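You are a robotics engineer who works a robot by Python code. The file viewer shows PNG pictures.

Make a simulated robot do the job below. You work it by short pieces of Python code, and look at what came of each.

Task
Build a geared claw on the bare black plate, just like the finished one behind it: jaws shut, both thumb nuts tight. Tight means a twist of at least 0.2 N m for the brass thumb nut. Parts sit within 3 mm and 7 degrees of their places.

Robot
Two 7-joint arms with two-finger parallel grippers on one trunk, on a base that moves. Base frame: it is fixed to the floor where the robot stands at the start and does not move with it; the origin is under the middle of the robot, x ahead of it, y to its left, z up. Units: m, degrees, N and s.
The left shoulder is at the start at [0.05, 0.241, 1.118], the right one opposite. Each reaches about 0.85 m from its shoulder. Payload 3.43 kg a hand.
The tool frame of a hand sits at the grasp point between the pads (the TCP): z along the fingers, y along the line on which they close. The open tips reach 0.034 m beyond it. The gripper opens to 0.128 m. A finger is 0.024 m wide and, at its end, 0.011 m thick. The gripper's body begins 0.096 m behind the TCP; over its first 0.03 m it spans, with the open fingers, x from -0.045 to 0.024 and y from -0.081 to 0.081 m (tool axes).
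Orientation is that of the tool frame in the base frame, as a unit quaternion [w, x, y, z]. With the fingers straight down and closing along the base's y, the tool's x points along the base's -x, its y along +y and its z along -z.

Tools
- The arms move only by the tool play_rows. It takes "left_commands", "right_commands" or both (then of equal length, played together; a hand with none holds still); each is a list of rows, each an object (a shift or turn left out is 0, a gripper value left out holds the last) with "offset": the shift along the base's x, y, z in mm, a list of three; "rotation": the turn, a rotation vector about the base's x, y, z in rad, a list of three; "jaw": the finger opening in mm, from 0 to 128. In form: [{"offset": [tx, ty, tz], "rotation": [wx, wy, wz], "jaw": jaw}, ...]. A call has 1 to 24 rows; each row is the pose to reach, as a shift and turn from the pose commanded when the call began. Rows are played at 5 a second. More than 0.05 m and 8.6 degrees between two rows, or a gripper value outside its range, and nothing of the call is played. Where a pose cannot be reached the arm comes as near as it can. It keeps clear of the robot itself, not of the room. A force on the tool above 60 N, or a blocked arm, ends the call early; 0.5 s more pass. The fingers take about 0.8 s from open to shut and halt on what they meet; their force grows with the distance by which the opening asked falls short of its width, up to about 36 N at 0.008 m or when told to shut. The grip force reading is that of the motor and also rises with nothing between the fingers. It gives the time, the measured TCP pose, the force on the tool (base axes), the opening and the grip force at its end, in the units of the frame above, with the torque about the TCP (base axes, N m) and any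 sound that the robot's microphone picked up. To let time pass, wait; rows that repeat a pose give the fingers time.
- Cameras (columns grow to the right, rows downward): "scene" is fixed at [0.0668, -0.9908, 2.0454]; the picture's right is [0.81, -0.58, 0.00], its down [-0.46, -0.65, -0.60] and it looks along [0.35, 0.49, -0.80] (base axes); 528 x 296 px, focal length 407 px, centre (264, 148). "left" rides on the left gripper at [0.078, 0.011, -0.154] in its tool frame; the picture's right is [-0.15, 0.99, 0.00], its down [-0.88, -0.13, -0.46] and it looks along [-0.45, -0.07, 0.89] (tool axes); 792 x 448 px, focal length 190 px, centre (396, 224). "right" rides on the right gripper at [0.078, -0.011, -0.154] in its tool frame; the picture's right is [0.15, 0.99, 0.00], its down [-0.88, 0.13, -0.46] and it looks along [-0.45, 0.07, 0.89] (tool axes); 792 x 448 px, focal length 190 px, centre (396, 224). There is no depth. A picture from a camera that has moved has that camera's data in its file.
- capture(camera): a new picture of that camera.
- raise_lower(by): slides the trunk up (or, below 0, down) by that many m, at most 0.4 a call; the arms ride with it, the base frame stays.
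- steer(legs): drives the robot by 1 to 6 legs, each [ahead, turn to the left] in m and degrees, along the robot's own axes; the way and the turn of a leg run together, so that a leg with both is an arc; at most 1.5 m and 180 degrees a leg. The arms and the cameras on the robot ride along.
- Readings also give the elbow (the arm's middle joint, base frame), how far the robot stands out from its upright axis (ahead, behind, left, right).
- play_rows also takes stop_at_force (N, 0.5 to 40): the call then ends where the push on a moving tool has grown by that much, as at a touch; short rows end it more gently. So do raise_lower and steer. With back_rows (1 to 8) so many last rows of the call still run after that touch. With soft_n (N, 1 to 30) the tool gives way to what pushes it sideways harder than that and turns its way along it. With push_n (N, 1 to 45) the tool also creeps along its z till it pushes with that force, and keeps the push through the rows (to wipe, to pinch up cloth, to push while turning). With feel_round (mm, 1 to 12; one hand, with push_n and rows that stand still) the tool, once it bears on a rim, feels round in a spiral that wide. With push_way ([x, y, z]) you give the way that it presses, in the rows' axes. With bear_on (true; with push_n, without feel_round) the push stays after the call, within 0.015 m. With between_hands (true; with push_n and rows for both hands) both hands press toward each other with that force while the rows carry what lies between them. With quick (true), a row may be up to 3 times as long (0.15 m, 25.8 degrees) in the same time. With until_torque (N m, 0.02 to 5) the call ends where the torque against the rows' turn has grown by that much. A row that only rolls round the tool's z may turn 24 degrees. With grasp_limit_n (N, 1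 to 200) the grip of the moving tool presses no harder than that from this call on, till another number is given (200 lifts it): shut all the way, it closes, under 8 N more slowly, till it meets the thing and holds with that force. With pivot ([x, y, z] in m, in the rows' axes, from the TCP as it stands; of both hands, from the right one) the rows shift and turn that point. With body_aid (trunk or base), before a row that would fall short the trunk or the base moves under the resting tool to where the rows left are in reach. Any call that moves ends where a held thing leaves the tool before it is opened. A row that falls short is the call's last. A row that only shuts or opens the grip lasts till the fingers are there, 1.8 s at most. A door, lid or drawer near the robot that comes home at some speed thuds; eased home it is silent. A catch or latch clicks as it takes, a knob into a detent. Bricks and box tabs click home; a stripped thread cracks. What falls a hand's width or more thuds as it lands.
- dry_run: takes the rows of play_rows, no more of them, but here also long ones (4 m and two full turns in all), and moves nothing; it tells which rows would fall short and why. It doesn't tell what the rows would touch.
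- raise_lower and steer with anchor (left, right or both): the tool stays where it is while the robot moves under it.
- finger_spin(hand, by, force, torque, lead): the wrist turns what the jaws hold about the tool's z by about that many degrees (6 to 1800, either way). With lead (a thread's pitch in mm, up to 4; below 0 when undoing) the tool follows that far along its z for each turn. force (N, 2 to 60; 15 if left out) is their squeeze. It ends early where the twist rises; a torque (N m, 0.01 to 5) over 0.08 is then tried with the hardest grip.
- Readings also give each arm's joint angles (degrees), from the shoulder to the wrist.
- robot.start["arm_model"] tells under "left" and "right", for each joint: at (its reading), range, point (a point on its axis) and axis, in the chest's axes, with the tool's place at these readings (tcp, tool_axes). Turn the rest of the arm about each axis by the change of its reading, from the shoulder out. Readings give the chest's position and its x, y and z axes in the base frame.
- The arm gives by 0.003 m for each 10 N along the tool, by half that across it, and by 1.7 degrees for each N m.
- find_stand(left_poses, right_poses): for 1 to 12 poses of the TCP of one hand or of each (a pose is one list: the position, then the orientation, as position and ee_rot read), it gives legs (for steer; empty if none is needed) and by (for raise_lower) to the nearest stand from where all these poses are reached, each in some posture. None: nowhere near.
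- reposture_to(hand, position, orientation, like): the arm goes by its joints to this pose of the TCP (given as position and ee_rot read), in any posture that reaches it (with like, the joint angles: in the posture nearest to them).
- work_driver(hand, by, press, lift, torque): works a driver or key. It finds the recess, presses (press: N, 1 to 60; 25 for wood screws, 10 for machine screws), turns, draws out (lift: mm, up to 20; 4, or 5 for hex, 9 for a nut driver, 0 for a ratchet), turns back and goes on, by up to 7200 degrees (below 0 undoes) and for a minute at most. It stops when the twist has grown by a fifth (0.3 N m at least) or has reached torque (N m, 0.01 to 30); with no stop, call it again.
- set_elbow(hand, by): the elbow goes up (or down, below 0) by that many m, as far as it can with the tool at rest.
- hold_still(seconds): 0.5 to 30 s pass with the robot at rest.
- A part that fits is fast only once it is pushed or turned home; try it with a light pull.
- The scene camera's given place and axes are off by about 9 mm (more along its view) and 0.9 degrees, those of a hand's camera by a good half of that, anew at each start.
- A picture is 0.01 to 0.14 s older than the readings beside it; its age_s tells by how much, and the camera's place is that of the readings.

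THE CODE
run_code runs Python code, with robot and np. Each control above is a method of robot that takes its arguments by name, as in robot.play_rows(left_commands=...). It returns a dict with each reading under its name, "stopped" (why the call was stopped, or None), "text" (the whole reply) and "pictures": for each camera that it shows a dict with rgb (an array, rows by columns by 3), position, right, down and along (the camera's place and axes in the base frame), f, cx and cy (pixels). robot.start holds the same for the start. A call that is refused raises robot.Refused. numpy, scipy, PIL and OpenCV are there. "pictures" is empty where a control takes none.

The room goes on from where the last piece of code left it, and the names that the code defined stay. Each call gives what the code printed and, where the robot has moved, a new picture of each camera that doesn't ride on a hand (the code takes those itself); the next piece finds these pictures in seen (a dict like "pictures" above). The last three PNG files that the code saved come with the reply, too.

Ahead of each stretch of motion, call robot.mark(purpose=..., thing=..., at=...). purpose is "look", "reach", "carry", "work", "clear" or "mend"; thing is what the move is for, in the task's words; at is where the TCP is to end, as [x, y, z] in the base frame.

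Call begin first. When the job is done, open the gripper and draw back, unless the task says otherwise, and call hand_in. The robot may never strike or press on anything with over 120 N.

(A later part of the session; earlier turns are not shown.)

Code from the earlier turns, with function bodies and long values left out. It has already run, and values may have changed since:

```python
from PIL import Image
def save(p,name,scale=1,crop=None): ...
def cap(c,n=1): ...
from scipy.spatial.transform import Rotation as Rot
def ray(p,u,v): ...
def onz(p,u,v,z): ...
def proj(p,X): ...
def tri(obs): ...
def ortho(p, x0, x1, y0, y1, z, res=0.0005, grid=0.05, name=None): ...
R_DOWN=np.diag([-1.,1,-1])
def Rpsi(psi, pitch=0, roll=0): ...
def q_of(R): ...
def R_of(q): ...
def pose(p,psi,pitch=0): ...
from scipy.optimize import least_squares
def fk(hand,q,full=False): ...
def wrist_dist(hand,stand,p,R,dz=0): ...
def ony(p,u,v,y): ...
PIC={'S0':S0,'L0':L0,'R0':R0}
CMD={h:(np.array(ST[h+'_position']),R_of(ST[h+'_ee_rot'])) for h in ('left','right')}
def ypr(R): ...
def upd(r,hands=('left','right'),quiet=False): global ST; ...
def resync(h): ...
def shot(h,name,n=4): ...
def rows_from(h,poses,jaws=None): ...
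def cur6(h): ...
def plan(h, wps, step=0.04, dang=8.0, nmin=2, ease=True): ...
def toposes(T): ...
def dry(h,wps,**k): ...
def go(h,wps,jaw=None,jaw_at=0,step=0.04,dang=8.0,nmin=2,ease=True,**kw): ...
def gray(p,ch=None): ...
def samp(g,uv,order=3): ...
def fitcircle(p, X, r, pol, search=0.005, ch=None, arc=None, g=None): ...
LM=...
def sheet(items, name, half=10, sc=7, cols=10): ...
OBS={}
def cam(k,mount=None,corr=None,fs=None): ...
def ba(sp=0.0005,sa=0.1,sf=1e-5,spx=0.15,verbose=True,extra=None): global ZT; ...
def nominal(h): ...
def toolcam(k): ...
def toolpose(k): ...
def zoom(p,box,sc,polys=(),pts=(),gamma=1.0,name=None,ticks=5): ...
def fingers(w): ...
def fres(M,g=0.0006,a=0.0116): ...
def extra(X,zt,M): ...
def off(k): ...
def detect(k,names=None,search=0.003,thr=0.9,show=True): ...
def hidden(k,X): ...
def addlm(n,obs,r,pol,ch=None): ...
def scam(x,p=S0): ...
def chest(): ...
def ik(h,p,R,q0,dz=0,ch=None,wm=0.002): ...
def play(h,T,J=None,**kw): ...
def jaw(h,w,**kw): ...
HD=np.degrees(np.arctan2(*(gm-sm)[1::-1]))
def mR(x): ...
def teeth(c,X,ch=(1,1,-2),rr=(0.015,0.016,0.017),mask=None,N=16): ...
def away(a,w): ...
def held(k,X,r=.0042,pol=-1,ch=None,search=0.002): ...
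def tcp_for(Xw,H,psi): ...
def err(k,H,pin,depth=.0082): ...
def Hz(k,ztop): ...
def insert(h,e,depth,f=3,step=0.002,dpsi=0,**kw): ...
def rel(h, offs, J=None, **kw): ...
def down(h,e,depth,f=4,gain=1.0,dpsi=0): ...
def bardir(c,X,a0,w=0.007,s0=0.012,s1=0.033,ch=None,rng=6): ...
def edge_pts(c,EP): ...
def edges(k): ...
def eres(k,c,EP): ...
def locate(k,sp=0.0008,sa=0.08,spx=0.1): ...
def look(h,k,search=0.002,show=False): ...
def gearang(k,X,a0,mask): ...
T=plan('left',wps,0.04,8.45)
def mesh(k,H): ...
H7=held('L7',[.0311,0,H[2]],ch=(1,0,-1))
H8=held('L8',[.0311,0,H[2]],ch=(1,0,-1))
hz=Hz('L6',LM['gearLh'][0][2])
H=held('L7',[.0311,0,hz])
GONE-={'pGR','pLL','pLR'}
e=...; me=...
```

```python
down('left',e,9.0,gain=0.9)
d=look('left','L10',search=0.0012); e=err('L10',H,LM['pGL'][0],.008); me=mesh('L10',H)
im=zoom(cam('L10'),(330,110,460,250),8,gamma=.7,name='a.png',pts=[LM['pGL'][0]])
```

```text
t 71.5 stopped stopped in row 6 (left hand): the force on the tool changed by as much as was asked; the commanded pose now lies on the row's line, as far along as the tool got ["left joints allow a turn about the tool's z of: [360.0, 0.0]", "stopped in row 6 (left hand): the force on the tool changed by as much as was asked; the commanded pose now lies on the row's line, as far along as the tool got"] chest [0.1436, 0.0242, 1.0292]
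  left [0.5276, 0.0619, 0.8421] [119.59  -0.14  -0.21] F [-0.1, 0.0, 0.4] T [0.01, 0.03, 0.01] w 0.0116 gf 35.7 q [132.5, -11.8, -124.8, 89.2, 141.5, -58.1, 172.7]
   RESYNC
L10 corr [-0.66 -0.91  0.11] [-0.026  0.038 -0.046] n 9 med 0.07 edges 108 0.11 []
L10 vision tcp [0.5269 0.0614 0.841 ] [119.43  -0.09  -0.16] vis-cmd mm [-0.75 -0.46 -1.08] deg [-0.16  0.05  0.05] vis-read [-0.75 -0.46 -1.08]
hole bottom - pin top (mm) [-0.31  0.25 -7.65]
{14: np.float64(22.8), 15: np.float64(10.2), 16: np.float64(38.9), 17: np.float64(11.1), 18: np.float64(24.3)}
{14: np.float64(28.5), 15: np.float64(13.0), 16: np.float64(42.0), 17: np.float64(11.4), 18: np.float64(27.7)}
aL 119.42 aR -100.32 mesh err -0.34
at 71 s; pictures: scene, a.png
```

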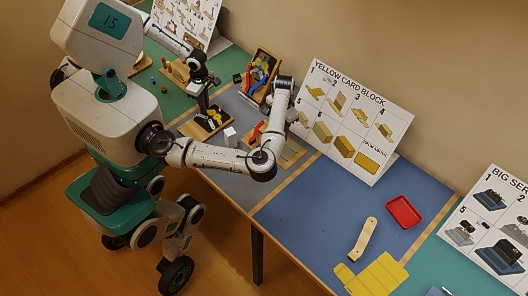

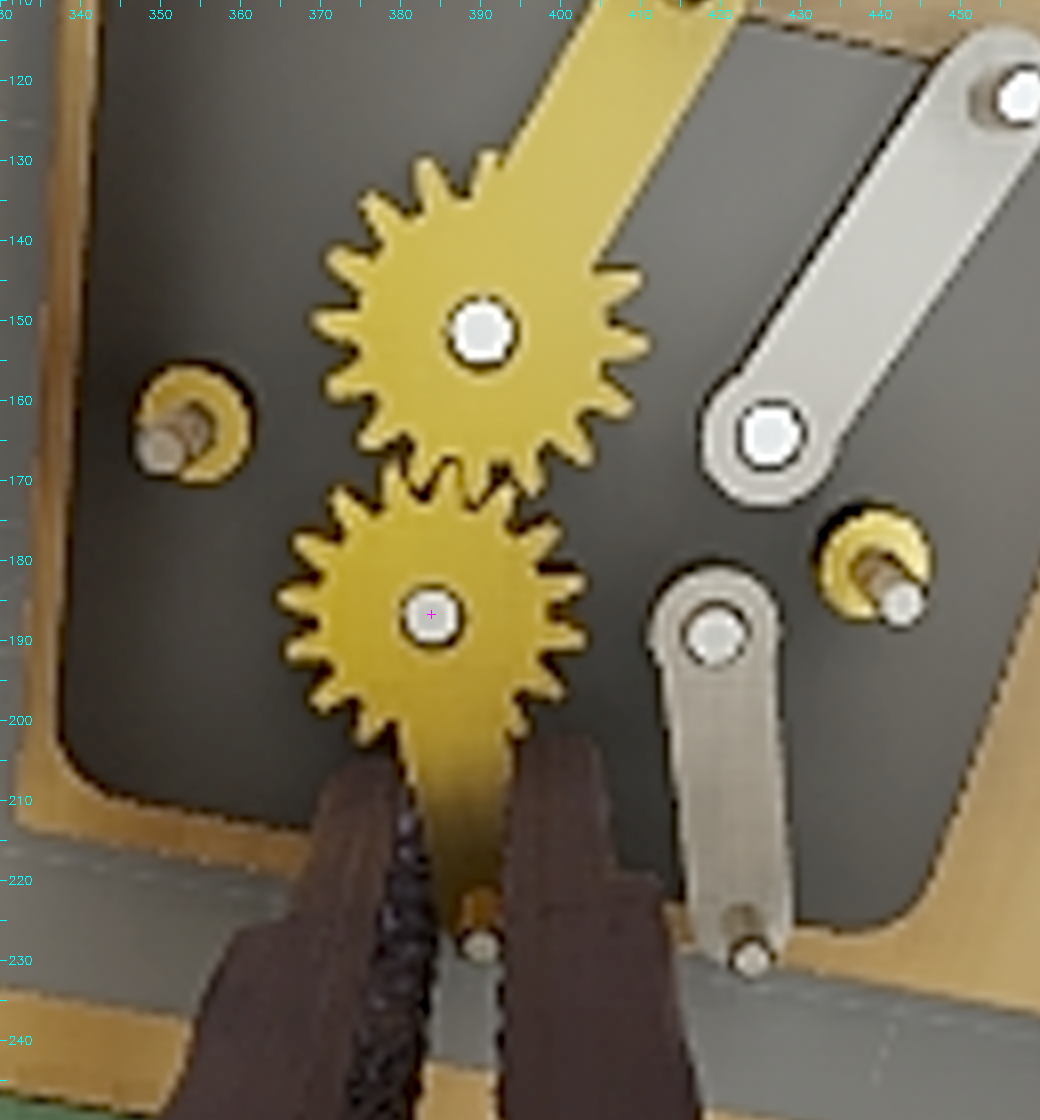

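```python
robot.mark(purpose='clear',thing='second yellow gear',at=[0.527,0.062,0.895])
jaw('left',21); GONE.discard('pGL')
c=cur6('left')
go('left',[[c[0],c[1],0.895,c[3]]],step=0.03)
d=look('left','L11',search=0.0015,show=True)
def jawpin(n,piv,a):
    LM[n]=(LM[piv][0]+0.0395*np.array([np.cos(np.radians(a)),np.sin(np.radians(a)),0])+[0,0,.0092],.0026,1,(0,0,1))
jawpin('jGR','pGR',-100.3);jawpin('jLR','pLR',-100.4);jawpin('jGL','pGL',119.4);jawpin('jLL','pLL',119.7)
it=[]
for k,ns in [('L8',['jGR','jLR','jLL']),('L9',['jGR','jLR','jLL']),('L10',['jGR','jLR','jLL','jGL']),('L11',['jGR','jLR','jLL','jGL']),('R16',['jLR']),('R18',['jLR']),('R19',['jLR','jGR']),('R27',['jGR'])]:
    it+=detect(k,ns,search=0.0012,show=False)
sheet(it,'sheet.png')
im=ortho(cam('L11'),0.46,0.6,-0.06,0.09,0.813,res=0.0002,grid=0.02,name='a.png')
nA=LM['nutAh'][0]; print(nA)
for psi in (60,20,-40,-70,-100,-140):
    print(psi,end=' '); dry('left',[[0.46,0.2,0.93,(psi+120)/2],[nA[0],nA[1],0.92,psi],[nA[0],nA[1],0.82,psi]])
```

```text
t 72.2 stopped None ["left joints allow a turn about the tool's z of: [360.0, 0.0]"] chest [0.1436, 0.0242, 1.0293]
  left [0.5275, 0.0619, 0.842] [119.59  -0.14  -0.21] F [0.3, 0.4, 0.3] T [0.02, 0.02, 0.01] w 0.0207 gf 0.0 q [132.5, -11.8, -124.8, 89.2, 141.5, -58.1, 172.7]
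t 73.2 stopped None ["left joints allow a turn about the tool's z of: [360.0, -10.0]"] chest [0.1436, 0.0242, 1.0292]
  left [0.5275, 0.0613, 0.8964] [119.49   0.08   0.31] F [-0.5, -0.4, -0.3] T [-0.02, 0.0, 0.0] w 0.0207 gf 0.1 q [135.5, -9.0, -120.5, 86.0, 143.6, -66.4, 170.8]
   cmd [  0.5276   0.0619   0.895  119.5859  -0.       0.    ] read-cmd mm [-0.1 -0.6  1.4]
L11 corr [-0.1   0.32 -0.9 ] [-0.034  0.053 -0.012] n 10 med 0.07 edges 120 0.14 []
L11 vision tcp [0.5278 0.0623 0.8946] [119.38   0.15   0.37] vis-cmd mm [ 0.21  0.45 -0.37] deg [-0.21  0.15  0.37] vis-read [ 0.31  1.05 -1.77]
[0.37749551 0.22068218 0.79575429]
60 11 every row is in reach
20 15 every row is in reach
-40 22 every row is in reach
-70 24 left hand would fall short: row 22, 23, 24 (row 22: joint 1, 3, 5, 7 at its end (1 is at the shoulder); short by 0.011 m and 148.0 degrees; another posture of the arm reaches the last pose; with body_aid the robot looks for a place from which the rows are in reach)
-100 24 left hand would fall short: row 19, 20, 21, 22, 23, 24 (row 19: joint 1, 5, 7 at its end (1 is at the shoulder); short by 0.006 m and 151.0 degrees; another posture of the arm reaches the last pose; with body_aid the robot looks for a place from which the rows are in reach)
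-140 24 left hand would fall short: row 17, 18, 19, 20, 21, 22, 23, 24 (row 17: joint 5, 7 at its end (1 is at the shoulder); short by 0.004 m and 142.0 degrees; another posture of the arm reaches the last pose; with body_aid the robot looks for a place from which the rows are in reach)
at 73 s; pictures: scene, sheet.png, a.png
```

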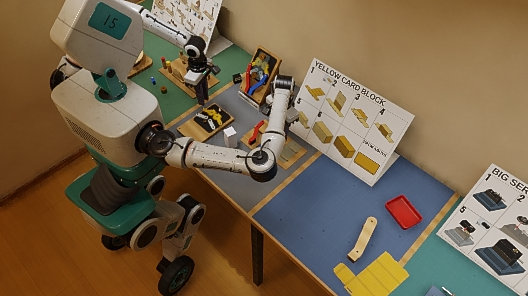

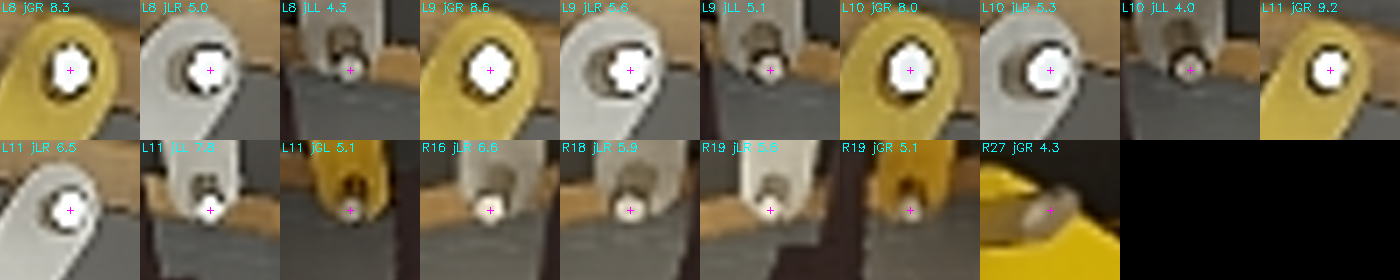

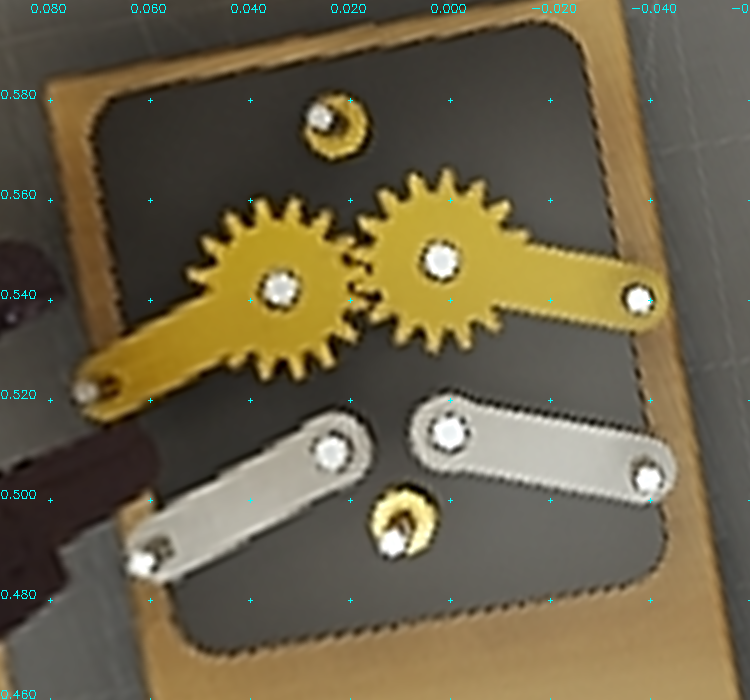

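```python
def rows_from(h,poses,jaws=None):
    p0,R0_=CMD[h]; rows=[]; last=np.zeros(3)
    for i,(p,R) in enumerate(poses):
        rv=Rot.from_matrix(R@R0_.T).as_rotvec(); n=np.linalg.norm(rv)
        if n>1e-6:
            alt=rv*(1-2*np.pi/n)
            if np.linalg.norm(alt-last)<np.linalg.norm(rv-last): rv=alt
        last=rv
        row={'offset':[float(a) for a in (np.array(p)-p0)*1000],'rotation':[float(a) for a in rv]}
        if jaws is not None and jaws[i] is not None: row['jaw']=float(jaws[i])
        rows.append(row)
    return rows
X,e_=tri([(cam('R9'),200,209),(cam('R24'),176,120.5)]); cp,cR=chest(); print('chest bolt',cR.T@(X-cp),e_)
OBS.pop(('R27','jGR'),None)
ba(0.0007,0.08,verbose=0,extra=extra)
zj=(LM['jGR'][0][2]+LM['jLR'][0][2])/2
for n in ['jGL','jLL']: LM[n]=(np.mean([onz(cam(k),*OBS[(k,nn)],zj) for (k,nn) in OBS if nn==n],0),)+LM[n][1:]
for n,pv in [('jGR','pGR'),('jLR','pLR'),('jGL','pGL'),('jLL','pLL')]: v=LM[n][0]-LM[pv][0]; print(n,LM[n][0].round(4),np.linalg.norm(v[:2]).round(4),np.degrees(np.arctan2(v[1],v[0])).round(2),v[2].round(4))
for a,b in [('jGR','jLR'),('jGL','jLL'),('bluA','bluB'),('redA','redB')]: v=LM[a][0]-LM[b][0]; print(a,np.linalg.norm(v[:2]).round(5),np.degrees(np.arctan2(v[1],v[0])).round(2),LM[a][0][2].round(4),LM[b][0][2].round(4))
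nA=LM['nutAh'][0]
robot.mark(purpose='reach',thing='brass thumb nut',at=[nA[0],nA[1],0.82])
go('left',[[0.50,0.11,0.93,85],[nA[0]+.02,nA[1],0.93,-30],[nA[0],nA[1],0.86,-45]],jaw=44,dang=8.3)
d=look('left','L12',search=0.003); save(PIC['L12'],'l.png',2)
```

```text
chest bolt [ 0.13657898 -0.07797114 -0.20441091] [array([-0.36,  0.35]), array([ 0.74, -0.1 ])]
cost 315.9 n 702 ZT 0.7818 +- 0.0004 F {'left': np.float64(0.9999998772398975), 'right': np.float64(0.9999998932124571)}
left [ 7.42 -5.01  1.4 ] [-0.01  -0.083 -0.14 ] +- [0.23 0.27 0.42] [0.047 0.042 0.04 ]
right [-5.77 -1.3  -2.66] [0.551 0.101 0.054] +- [0.15 0.21 0.39] [0.033 0.026 0.032]
jGR [ 0.5405 -0.0369  0.8234] 0.0394 -100.84 0.01
jLR [ 0.5063 -0.0385  0.8246] 0.0395 -100.62 0.0113
jGL [0.5232 0.0688 0.824 ] 0.0398 118.88 0.0107
jLL [0.4902 0.0583 0.824 ] 0.0395 119.43 0.0106
jGR 0.03422 2.68 0.8234 0.8246
jGL 0.03463 17.69 0.824 0.824
bluA 0.03415 2.63 0.8103 0.8101
redA 0.03429 16.95 0.81 0.8101
t 77.8 stopped None ["left joints allow a turn about the tool's z of: [210.0, -180.0]"] chest [0.1435, 0.0241, 1.0294]
  left [0.3771, 0.2179, 0.8589] [-45.18  -0.03   0.36] F [0.4, -0.2, 0.0] T [0.01, 0.01, 0.01] w 0.0434 gf 0.2 q [118.2, 36.0, -101.6, 134.5, 110.0, -78.5, 30.7]
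   cmd [  0.3775   0.2207   0.86   -45.      -0.       0.    ] read-cmd mm [-0.36 -2.83 -1.1 ]
L12 corr [-0.04 -0.3  -0.3 ] [-0.006  0.004 -0.016] n 2 med 0.01 edges 0  []
L12 vision tcp [0.3767 0.2178 0.8589] [-45.11   0.24   0.25] vis-cmd mm [-0.78 -2.92 -1.11] deg [-0.11  0.24  0.25] vis-read [-0.43 -0.09 -0.01]
at 78 s; pictures: scene, l.png
```

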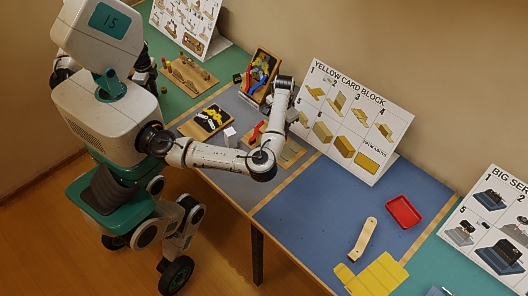

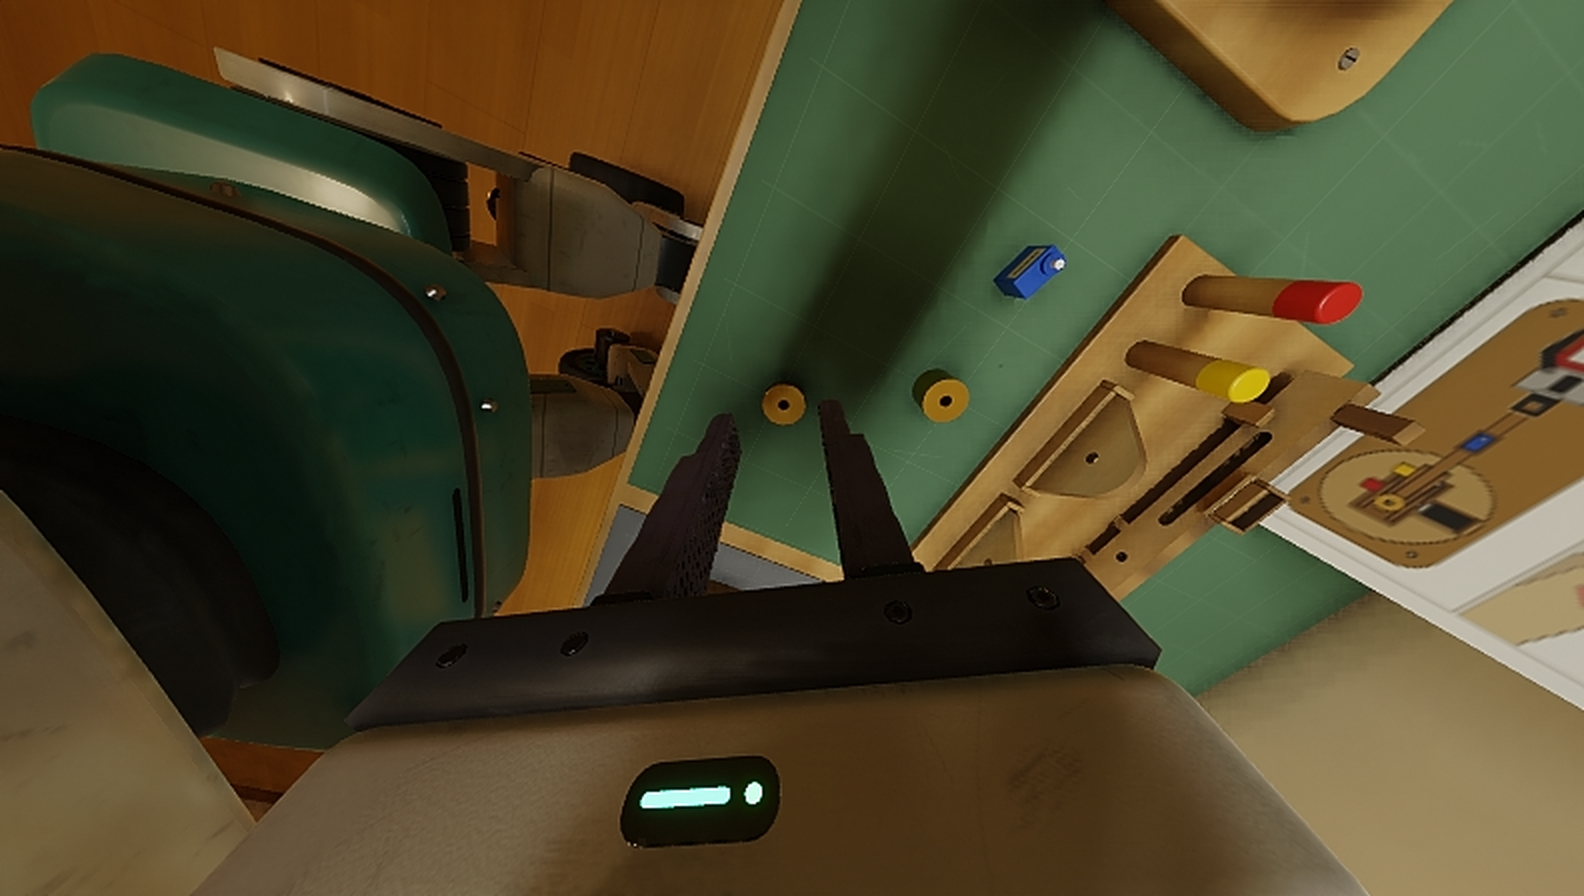

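```python
print('block corner',tri([(cam('R3'),769/2,312/2),(cam('R4'),699/2,232/2),(cam('R27'),1009/2,379/2)]))
d=look('right','R28',search=0.002)
assert ('R28','bluA') in OBS and ('R28','bluB') in OBS
A,B=LM['bluA'][0],LM['bluB'][0]; m=0.52*A+0.48*B; ang=np.degrees(np.arctan2(*(A-B)[1::-1]))
robot.mark(purpose='reach',thing='blue jaw',at=[m[0],m[1],0.837])
tgt=np.r_[m[:2],0.8378,ang,0,0]-d*[.8,.8,1,1,.5,.5]
go('right',[tgt],step=0.005,stop_at_force=4)
d=look('right','R29'); p,R=toolpose('R29'); print((R.T@(A-p))*1000,(R.T@(B-p))*1000)
if abs((R.T@(m-p))[1])<0.002 and ('R29','bluB') in OBS:
    jaw('right',0); GONE|={'bluA','bluB'}
    d=look('right','R30'); hz=Hz('R29',m[2])
    HB0=held('R29',R.T@(B-p),r=.0032,ch=(0,0,1)); HA0=held('R29',R.T@(A-p),r=.0032,ch=(0,0,1))
    HB=held('R30',HB0,r=.0032,ch=(0,0,1)); HA=fitcircle(toolcam('R30'),HA0,.0032,-1,.002,ch=(0,0,1),arc=(-10,190))[2]
    print(HB0*1000,HA0*1000,HB*1000,HA*1000)
    im=np.hstack([zoom(toolcam('R29'),(370,100,460,250),7,gamma=.7,pts=[HA0,HB0]),zoom(toolcam('R30'),(370,100,460,250),7,gamma=.7,pts=[HA,HB])]); Image.fromarray(im).save('a.png')
```

```text
block corner (array([ 0.64556982, -0.11965854,  0.80324696]), [array([0.79, 0.42]), array([-0.56, -0.36]), array([-0.32,  0.14])])
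R28 corr [ 0.53 -0.3   0.38] [0.069 0.163 0.03 ] n 16 med 0.16 edges 115 0.09 [('pGL', [-1.5, 0.3]), ('pGR', [-0.9, 0.3]), ('pLL', [2.8, 2.9]), ('pLR', [3.7, 2.7]), ('stN', [0.1, -0.8]), ('stF', [0.0, -0.4]), ('jGR', [-0.4, 0.7]), ('jLR', [2.7, 0.1]), ('jGL', [1.7, 0.5])]
R28 vision tcp [ 0.6867 -0.2364  0.8664] [ 2.84 -0.24  0.07] vis-cmd mm [-0.5  -0.51  1.37] deg [-0.16 -0.24  0.07] vis-read [ 0.8  -0.2   0.97]
t 79.6 stopped None ["right joints allow a turn about the tool's z of: [310.0, -30.0]"] chest [0.1436, 0.0242, 1.0294]
  right [0.6879, -0.2349, 0.8373] [ 2.75 -0.11  0.  ] F [-0.1, -0.8, -1.3] T [-0.04, 0.0, 0.0] w 0.0297 gf 0.1 q [103.5, 72.8, -98.3, 99.2, -85.2, 94.1, -138.2]
   cmd [ 0.6883 -0.2354  0.8364  2.7917  0.1213 -0.0329] read-cmd mm [-0.4   0.5   0.87]
R29 corr [-0.04  0.1   0.37] [-0.101  0.033 -0.068] n 12 med 0.08 edges 65 0.33 [('pLR', [5.2, 3.4]), ('stF', [1.3, -0.3]), ('jGR', [0.1, 0.7]), ('jLR', [2.8, 0.1])]
R29 vision tcp [ 0.6875 -0.2357  0.8381] [ 2.8  -0.16 -0.14] vis-cmd mm [-0.79 -0.3   1.69] deg [ 0.01 -0.28 -0.11] vis-read [-0.39 -0.8   0.82]
[-16.85127771  -0.10387056  27.78318706] [17.29870436 -0.00316751 28.10786708]
t 80.3 stopped None ["right joints allow a turn about the tool's z of: [310.0, -30.0]"] chest [0.1436, 0.0242, 1.0294]
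  right [0.6879, -0.235, 0.8372] [ 2.75 -0.11  0.  ] F [-0.6, -0.6, -0.9] T [-0.03, 0.0, 0.0] w 0.0127 gf 35.9 q [103.5, 72.8, -98.3, 99.2, -85.2, 94.1, -138.2]
R30 corr [0.01 0.05 0.22] [-0.091  0.036 -0.061] n 10 med 0.09 edges 65 0.28 [('pLR', [5.7, 2.4]), ('stF', [1.2, -0.2]), ('jGR', [0.1, 0.8]), ('jLR', [2.8, 0.3])]
R30 vision tcp [ 0.6874 -0.2357  0.838 ] [ 2.8  -0.16 -0.13] vis-cmd mm [-0.86 -0.33  1.54] deg [ 0.01 -0.28 -0.1 ] vis-read [-0.45 -0.73  0.76]
[17.37036268  0.117293   28.10786708] [-16.77138565  -0.11808698  27.78318706] [17.18566999  0.18098295 28.10786708] [-17.01854165  -0.41915481  27.78318706]
at 80 s; pictures: scene, a.png
```

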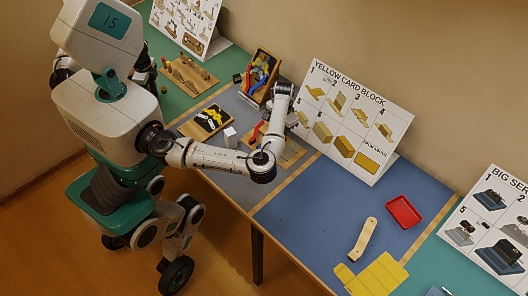

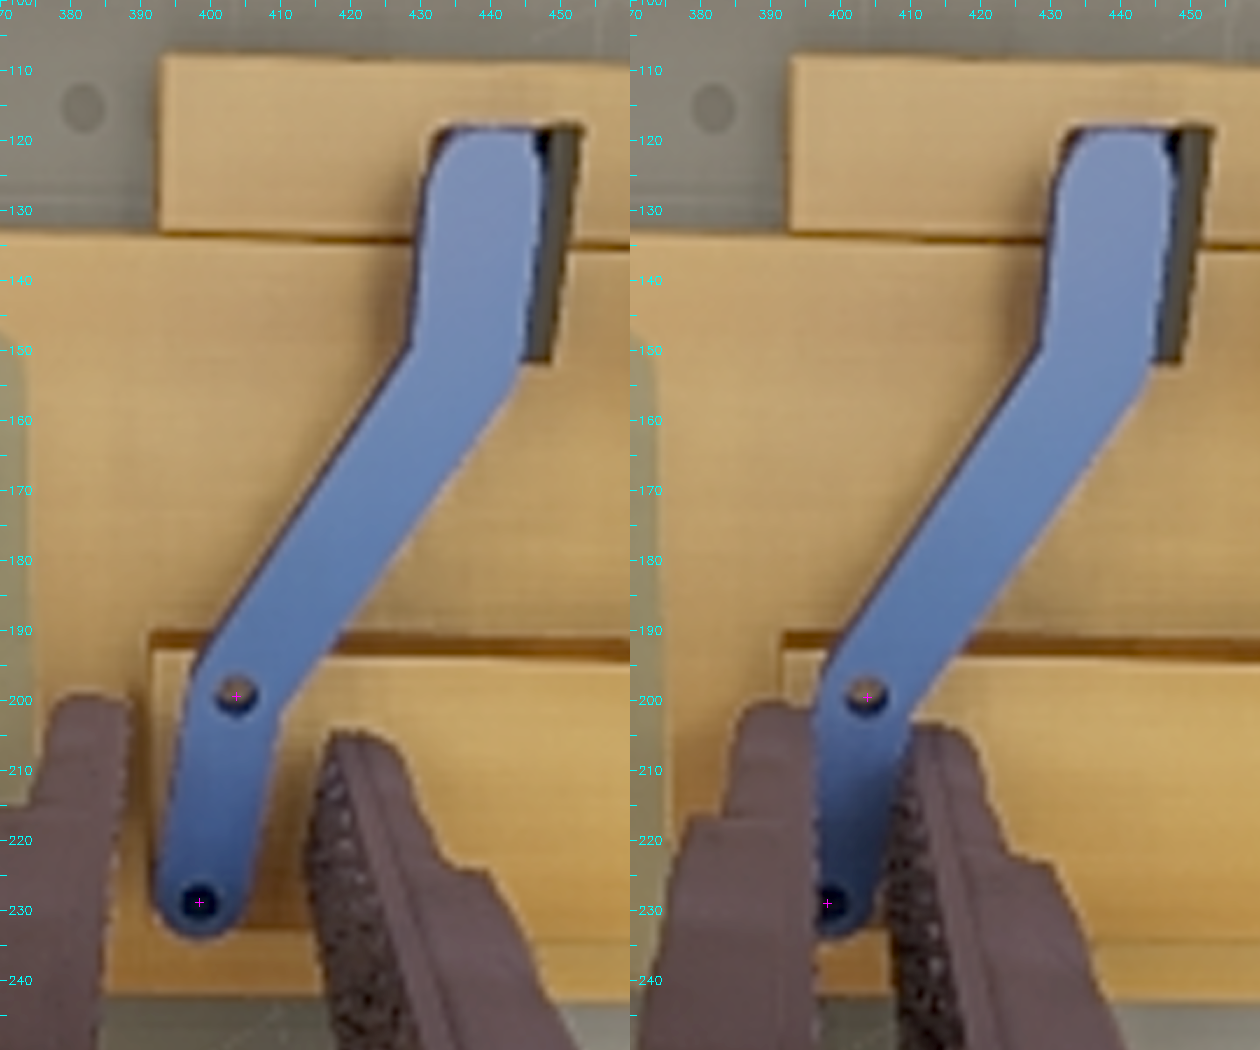

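```python
for k in ['R27','R28','R29','R30']:
    for n in ['pGL','pGR','pLL','pLR','stN','stF','jGR','jLR','jGL','jLL']: OBS.pop((k,n),None)
def shift(k0,k1,X,half=8,ch=None):
    # shift in the tool plane (m) of the patch round tool point X between two pictures
    s=np.arange(-half,half+.1,.5)/1000; G=np.stack(np.meshgrid(s,s),-1).reshape(-1,2); P_=np.array(X)+np.c_[G,0*G[:,0]]
    c0,c1=toolcam(k0),toolcam(k1); a=samp(gray(c0,ch),proj(c0,P_)); g1=gray(c1,ch); nz=lambda v:(v-v.mean())/v.std()
    return np.r_[least_squares(lambda x:nz(samp(g1,proj(c1,P_+np.r_[x/1000,0])))-nz(a),[0.01,0.01],diff_step=None,loss='soft_l1',f_scale=.3).x/1000,0]
tipX=onz(toolcam('R29'),438,148,HB0[2]); s1=shift('R29','R30',tipX,14); s0=shift('R29','R30',HB0+[.004,0,0],7); print(tipX,s1*1000,s0*1000)
rot=(s1[1]-s0[1])/(tipX[0]-HB0[0]); hz=(HA0[2]+HB0[2])/2
HB=HB0+s0; HA=HA0+s0+[0,rot*(HA0[0]-HB0[0]),0]; print(HA*1000,HB*1000)
def jawtarget(HA,HB,PA,PB,h):
    v=PA-PB; u=R_DOWN@(HA-HB); psi=np.degrees(np.arctan2(v[1],v[0])-np.arctan2(u[1],u[0]))
    return tcp_for((PA+PB)/2+[0,0,h],(HA+HB)/2,psi)
PA,PB=LM['jGR'][0].copy(),LM['jLR'][0].copy()
tgt=jawtarget(HA,HB,PA,PB,.008+.0035)-np.array([0,-.0007,.0012,.1,.2,0]); print(tgt)
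robot.mark(purpose='carry',thing='blue jaw',at=[tgt[0],tgt[1],0.848])
c=cur6('right')
wps=[[c[0],c[1],0.965,c[3]],[tgt[0],tgt[1],0.975,tgt[3]],tgt+[0,0,.06,0,0,0],tgt]
print(plan('right',wps,0.035).round(3))
go('right',wps,step=0.035)
GONE|={'jGR','jLR'}
d=look('right','R31',search=0.0015,show=True)
def err2(k,HA,HB,PA,PB,depth=.008):
    ea=err(k,HA,PA,depth); eb=err(k,HB,PB,depth); v=(PA-PB)[:2]; da=np.degrees((v[0]*(ea-eb)[1]-v[1]*(ea-eb)[0])/(v@v)); print('yaw err',round(da,2)); return (ea+eb)/2,da
e,da=err2('R31',HA,HB,PA,PB); print(held('R31',HB,r=.0032,ch=(-1,0,1))*1000)
im=zoom(cam('R31'),(350,100,520,270),7,gamma=.7,name='a.png',pts=[PA,PB])
```

```text
[0.07002628 0.02268713 0.02810787] [-0.06608143  0.04836494  0.        ] [-0.22124792  0.04493645  0.        ]
[-16.99263357  -0.07537354  27.78318706] [17.14911476  0.16222945 28.10786708]
[ 0.52351297 -0.03699574  0.86227296  2.97859737 -0.2         0.        ]
[[ 0.688 -0.235  0.855  2.792  0.104 -0.028]
 [ 0.684 -0.23   0.888  2.796  0.073 -0.02 ]
 [ 0.676 -0.22   0.918  2.806  0.045 -0.012]
 [ 0.661 -0.203  0.943  2.822  0.022 -0.006]
 [ 0.643 -0.181  0.959  2.843  0.008 -0.002]
 [ 0.622 -0.156  0.968  2.867  0.001 -0.   ]
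 [ 0.601 -0.13   0.97   2.891 -0.     0.   ]
 [ 0.58  -0.105  0.971  2.915 -0.003  0.   ]
 [ 0.558 -0.079  0.97   2.939 -0.012  0.   ]
 [ 0.537 -0.054  0.965  2.963 -0.035  0.   ]
 [ 0.524 -0.037  0.944  2.979 -0.116  0.   ]
 [ 0.524 -0.037  0.911  2.979 -0.178  0.   ]
 [ 0.524 -0.037  0.877  2.979 -0.198  0.   ]
 [ 0.524 -0.037  0.862  2.979 -0.2    0.   ]]
t 83.5 stopped None ["right joints allow a turn about the tool's z of: [280.0, -80.0]"] chest [0.1431, 0.023, 1.0281]
  right [0.5222, -0.036, 0.863] [ 2.75 -0.11  0.  ] F [1.1, -0.6, 0.0] T [-0.01, -0.02, 0.01] w 0.0127 gf 35.6 q [109.2, 49.6, -95.9, 127.3, -74.6, 89.5, -87.5]
   cmd [ 0.5235 -0.037   0.8623  2.9786 -0.2    -0.    ] read-cmd mm [-1.31  1.    0.73]
R31 corr [-0.22 -0.5   0.44] [-0.033 -0.026  0.008] n 14 med 0.08 edges 56 0.12 [('jGL', [-0.7, 0.2])]
R31 vision tcp [ 0.5222 -0.0368  0.8635] [ 2.9  -0.1   0.02] vis-cmd mm [-1.27  0.17  1.24] deg [-0.08  0.1   0.02] vis-read [ 0.05 -0.82  0.51]
hole bottom - pin top (mm) [-1.36  0.83  4.27]
hole bottom - pin top (mm) [-1.29  0.94  2.81]
yaw err -0.18
[17.71352509 -0.07617439 28.10786708]
at 84 s; pictures: scene, sheet.png, a.png
```

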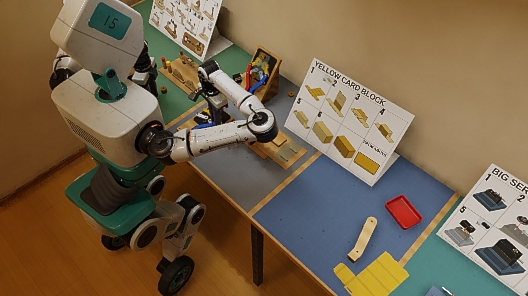

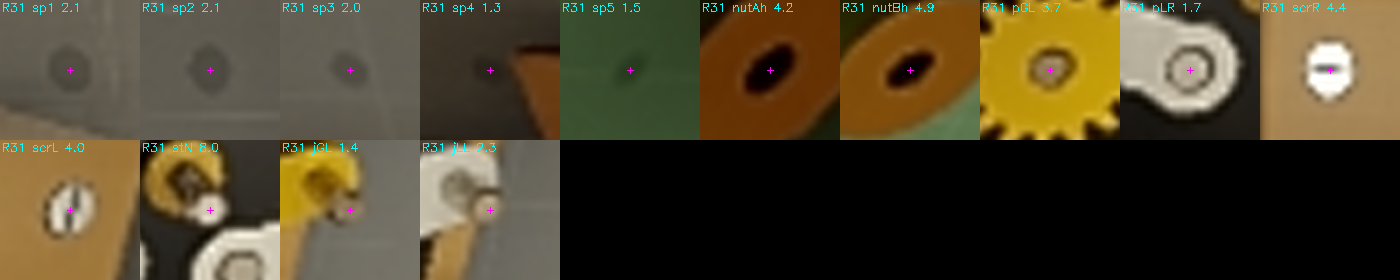

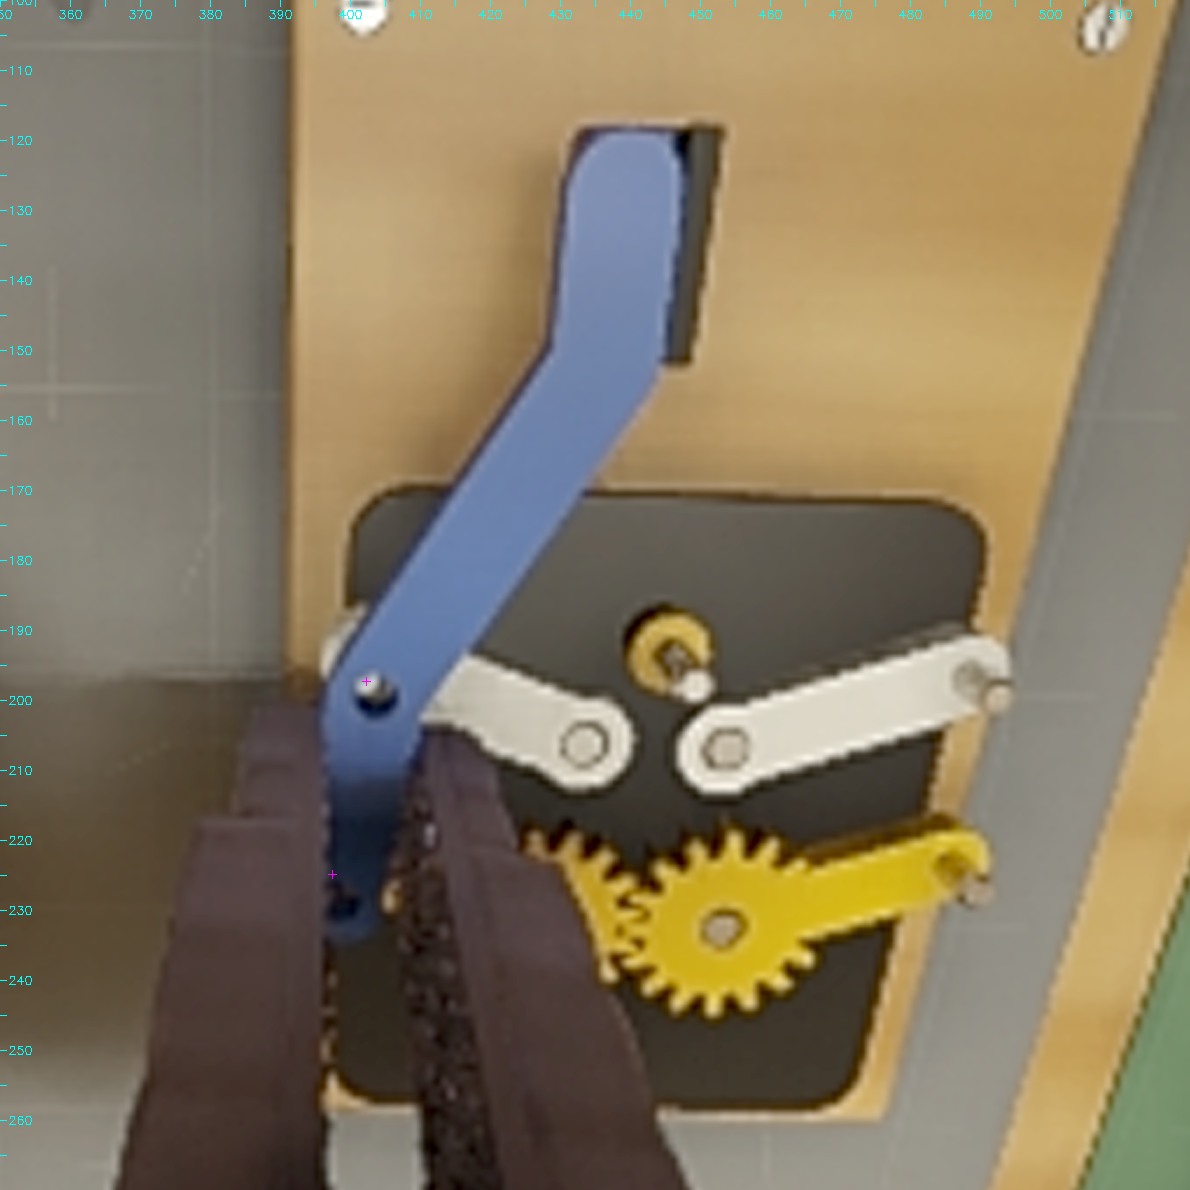

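```python
OBS.pop(('R31','jGL'),None)
rel('right',[[1.2,-.7,-1,.15],[1.2,-.7,-1.8,.15]])
d=look('right','R32',search=0.0012); e,da=err2('R32',HA,HB,PA,PB)
if np.linalg.norm(e[:2])<0.001:
    down('right',e,11.5,dpsi=-da*.7)
    d=look('right','R33',search=0.0012); e,da=err2('R33',HA,HB,PA,PB)
    im=zoom(cam('R33'),(350,100,520,270),7,gamma=.7,name='a.png',pts=[PA,PB])
```

```text
t 84.1 stopped None ["right joints allow a turn about the tool's z of: [280.0, -80.0]"] chest [0.1432, 0.023, 1.0281]
  right [0.5234, -0.0374, 0.8621] [ 2.75 -0.11  0.  ] F [0.5, 0.1, 0.2] T [0.0, 0.01, -0.01] w 0.0127 gf 36.2 q [109.1, 49.8, -96.0, 127.2, -74.8, 89.5, -87.7]
   cmd [ 0.5247 -0.0377  0.8605  3.1286 -0.2    -0.    ] read-cmd mm [-1.31  0.3   1.63]
R32 corr [-0.35  0.19  0.46] [ 0.004  0.024 -0.054] n 12 med 0.04 edges 56 0.14 [('jLL', [0.2, -0.7])]
R32 vision tcp [ 0.5235 -0.0377  0.8626] [ 2.87 -0.1   0.  ] vis-cmd mm [-1.18 -0.04  2.15] deg [-0.26  0.1   0.  ] vis-read [ 0.13 -0.33  0.53]
hole bottom - pin top (mm) [-0.08 -0.1   3.38]
hole bottom - pin top (mm) [-0.01  0.03  1.93]
yaw err -0.21
t 86.2 stopped stopped in row 7 (right hand): the force on the tool changed by as much as was asked; the commanded pose now lies on the row's line, as far along as the tool got ["right joints allow a turn about the tool's z of: [270.0, -80.0]", "stopped in row 7 (right hand): the force on the tool changed by as much as was asked; the commanded pose now lies on the row's line, as far along as the tool got"] chest [0.1432, 0.023, 1.0281]
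  right [0.5237, -0.0386, 0.8479] [ 2.75 -0.11  0.  ] F [-1.0, 0.7, 0.4] T [0.01, 0.03, 0.01] w 0.0127 gf 36.1 q [107.4, 50.0, -96.9, 127.7, -76.9, 88.4, -87.6]
   RESYNC
R33 corr [-0.02 -0.7  -0.32] [-0.004 -0.053  0.033] n 14 med 0.07 edges 53 0.12 [('sp4', [-0.6, -0.0]), ('pGL', [-0.4, -0.1]), ('jGL', [0.6, 0.4]), ('jLL', [0.1, -1.0])]
R33 vision tcp [ 0.524  -0.0382  0.8497] [ 2.87 -0.19  0.01] vis-cmd mm [0.3  0.39 1.83] deg [ 0.12 -0.07  0.01] vis-read [0.3  0.39 1.83]
hole bottom - pin top (mm) [ 0.34 -0.57 -9.55]
hole bottom - pin top (mm) [  0.41  -0.44 -10.94]
yaw err -0.21
at 86 s; pictures: scene, a.png
```

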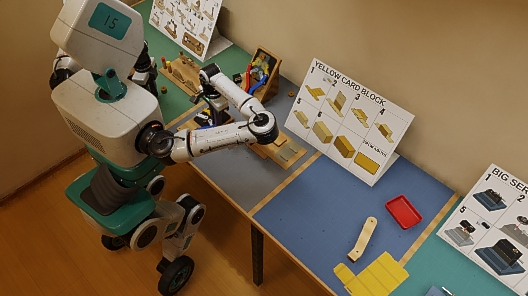

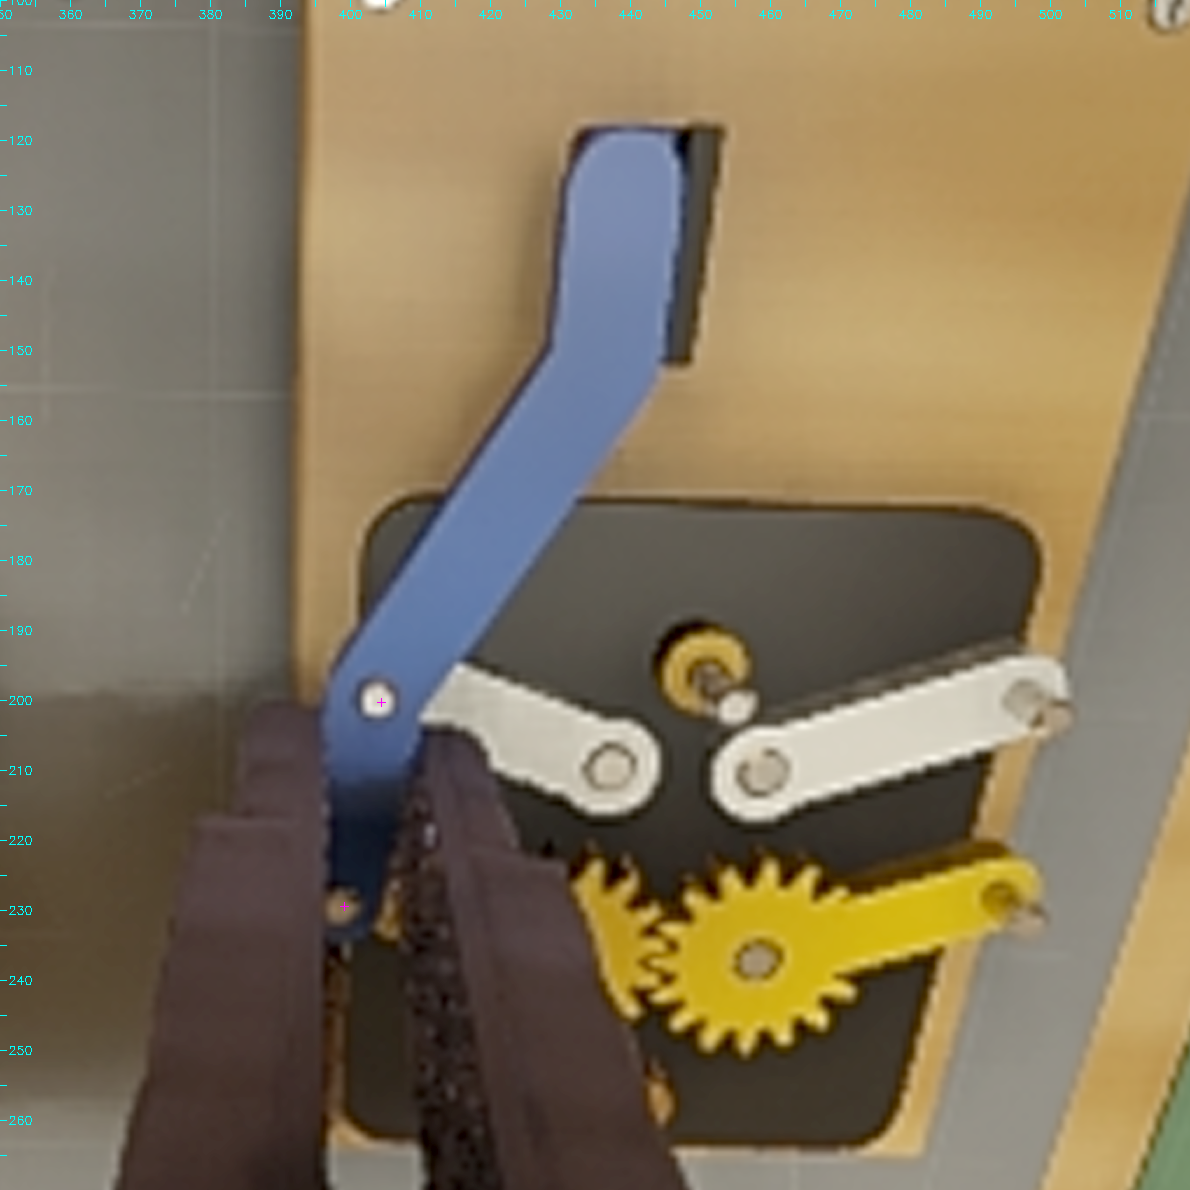

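```python
for k in ['R31','R32','R33']:
    for n in ['jGL','jLL','sp4']: OBS.pop((k,n),None)
robot.mark(purpose='clear',thing='blue jaw',at=[0.524,-0.038,0.9])
jaw('right',24)
c=cur6('right')
go('right',[[c[0],c[1],0.895,c[3]]],step=0.03)
GONE|={'jGL','jLL'}
d=look('right','R34',search=0.0015)
im=ortho(cam('R34'),0.40,0.6,-0.07,0.1,0.813,res=0.0002,grid=0.02,name='a.png')
im=zoom(cam('R34'),(430,160,500,230),14,gamma=.8,name='b.png',pts=[LM['jGL'][0],LM['jLL'][0],LM['pGL'][0],LM['pLL'][0]])
print(gearang('R34',LM['pGL'][0],120,lambda th:away(120,50)(th)&away(-80,45)(th)),bardir(cam('R34'),LM['pLL'][0],119.5),gearang('L11',LM['pGL'][0],120,lambda th:away(120,50)(th)&away(-80,45)(th)),bardir(cam('L11'),LM['pLL'][0],119.5))
A,B=LM['redA'][0],LM['redB'][0]; m=0.52*A+0.48*B; ang=np.degrees(np.arctan2(*(A-B)[1::-1]))
robot.mark(purpose='reach',thing='red jaw',at=[m[0],m[1],0.837])
go('right',[[c[0]+.02,c[1],0.93,c[3]+2],[m[0],m[1]+.005,0.935,ang],[m[0],m[1],0.86,ang]],jaw=30,step=0.035)
shot('right','R35'); detect('R35',['redA','redB','sp3','sp4','sp2','scrL','scrR','stN','stF']); d=locate('R35')
```

```text
t 87.0 stopped None ["right joints allow a turn about the tool's z of: [270.0, -80.0]"] chest [0.1432, 0.023, 1.0281]
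  right [0.5236, -0.0386, 0.8478] [ 3.09 -0.34  0.01] F [0.9, -0.7, 0.1] T [0.02, 0.0, -0.01] w 0.0235 gf 0.1 q [107.4, 50.0, -96.8, 127.7, -76.9, 88.4, -87.9]
t 87.9 stopped None ["right joints allow a turn about the tool's z of: [280.0, -80.0]"] chest [0.1431, 0.023, 1.0281]
  right [0.523, -0.0377, 0.8956] [ 3.21 -0.11  0.  ] F [0.2, -0.6, -0.1] T [0.03, -0.01, 0.01] w 0.0235 gf 0.0 q [111.7, 49.6, -92.2, 125.3, -70.0, 93.5, -88.7]
   cmd [ 0.5237 -0.0386  0.895   2.7497 -0.      0.    ] read-cmd mm [-0.7  0.9  0.6]
R34 corr [ 0.45 -0.42 -0.29] [-0.067 -0.024  0.061] n 13 med 0.04 edges 66 0.11 []
R34 vision tcp [ 0.5234 -0.0386  0.8966] [ 3.26 -0.11  0.08] vis-cmd mm [-0.34 -0.02  1.57] deg [ 0.51 -0.11  0.08] vis-read [ 0.36 -0.92  0.97]
{14: np.float64(17.7), 15: np.float64(10.6), 16: np.float64(27.5), 17: np.float64(11.1), 18: np.float64(19.4)}
{14: np.float64(17.9), 15: np.float64(11.8), 16: np.float64(30.8), 17: np.float64(8.8), 18: np.float64(20.7)}
119.4726643730668 119.19999999999968 119.4137591703462 119.59999999999965
t 89.8 stopped None ["right joints allow a turn about the tool's z of: [310.0, -30.0]"] chest [0.1432, 0.023, 1.0283]
  right [0.6685, -0.1245, 0.8608] [17.36 -0.1   0.13] F [0.1, 0.2, 1.4] T [-0.01, -0.01, -0.01] w 0.0299 gf 0.0 q [103.3, 59.4, -94.2, 102.6, -81.7, 95.6, -135.6]
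   cmd [ 0.669  -0.126   0.86   16.9525 -0.      0.    ] read-cmd mm [-0.52  1.54  0.8 ]
R35 corr [ 0.28 -0.02 -0.09] [ 0.066  0.047 -0.08 ] n 7 med 0.06 edges 116 0.13 []
R35 vision tcp [ 0.6683 -0.1264  0.8624] [17.4  -0.08  0.1 ] vis-cmd mm [-0.7  -0.37  2.42] deg [ 0.45 -0.08  0.1 ] vis-read [-0.19 -1.91  1.62]
at 90 s; pictures: scene, a.png, b.png, sheet.png
```

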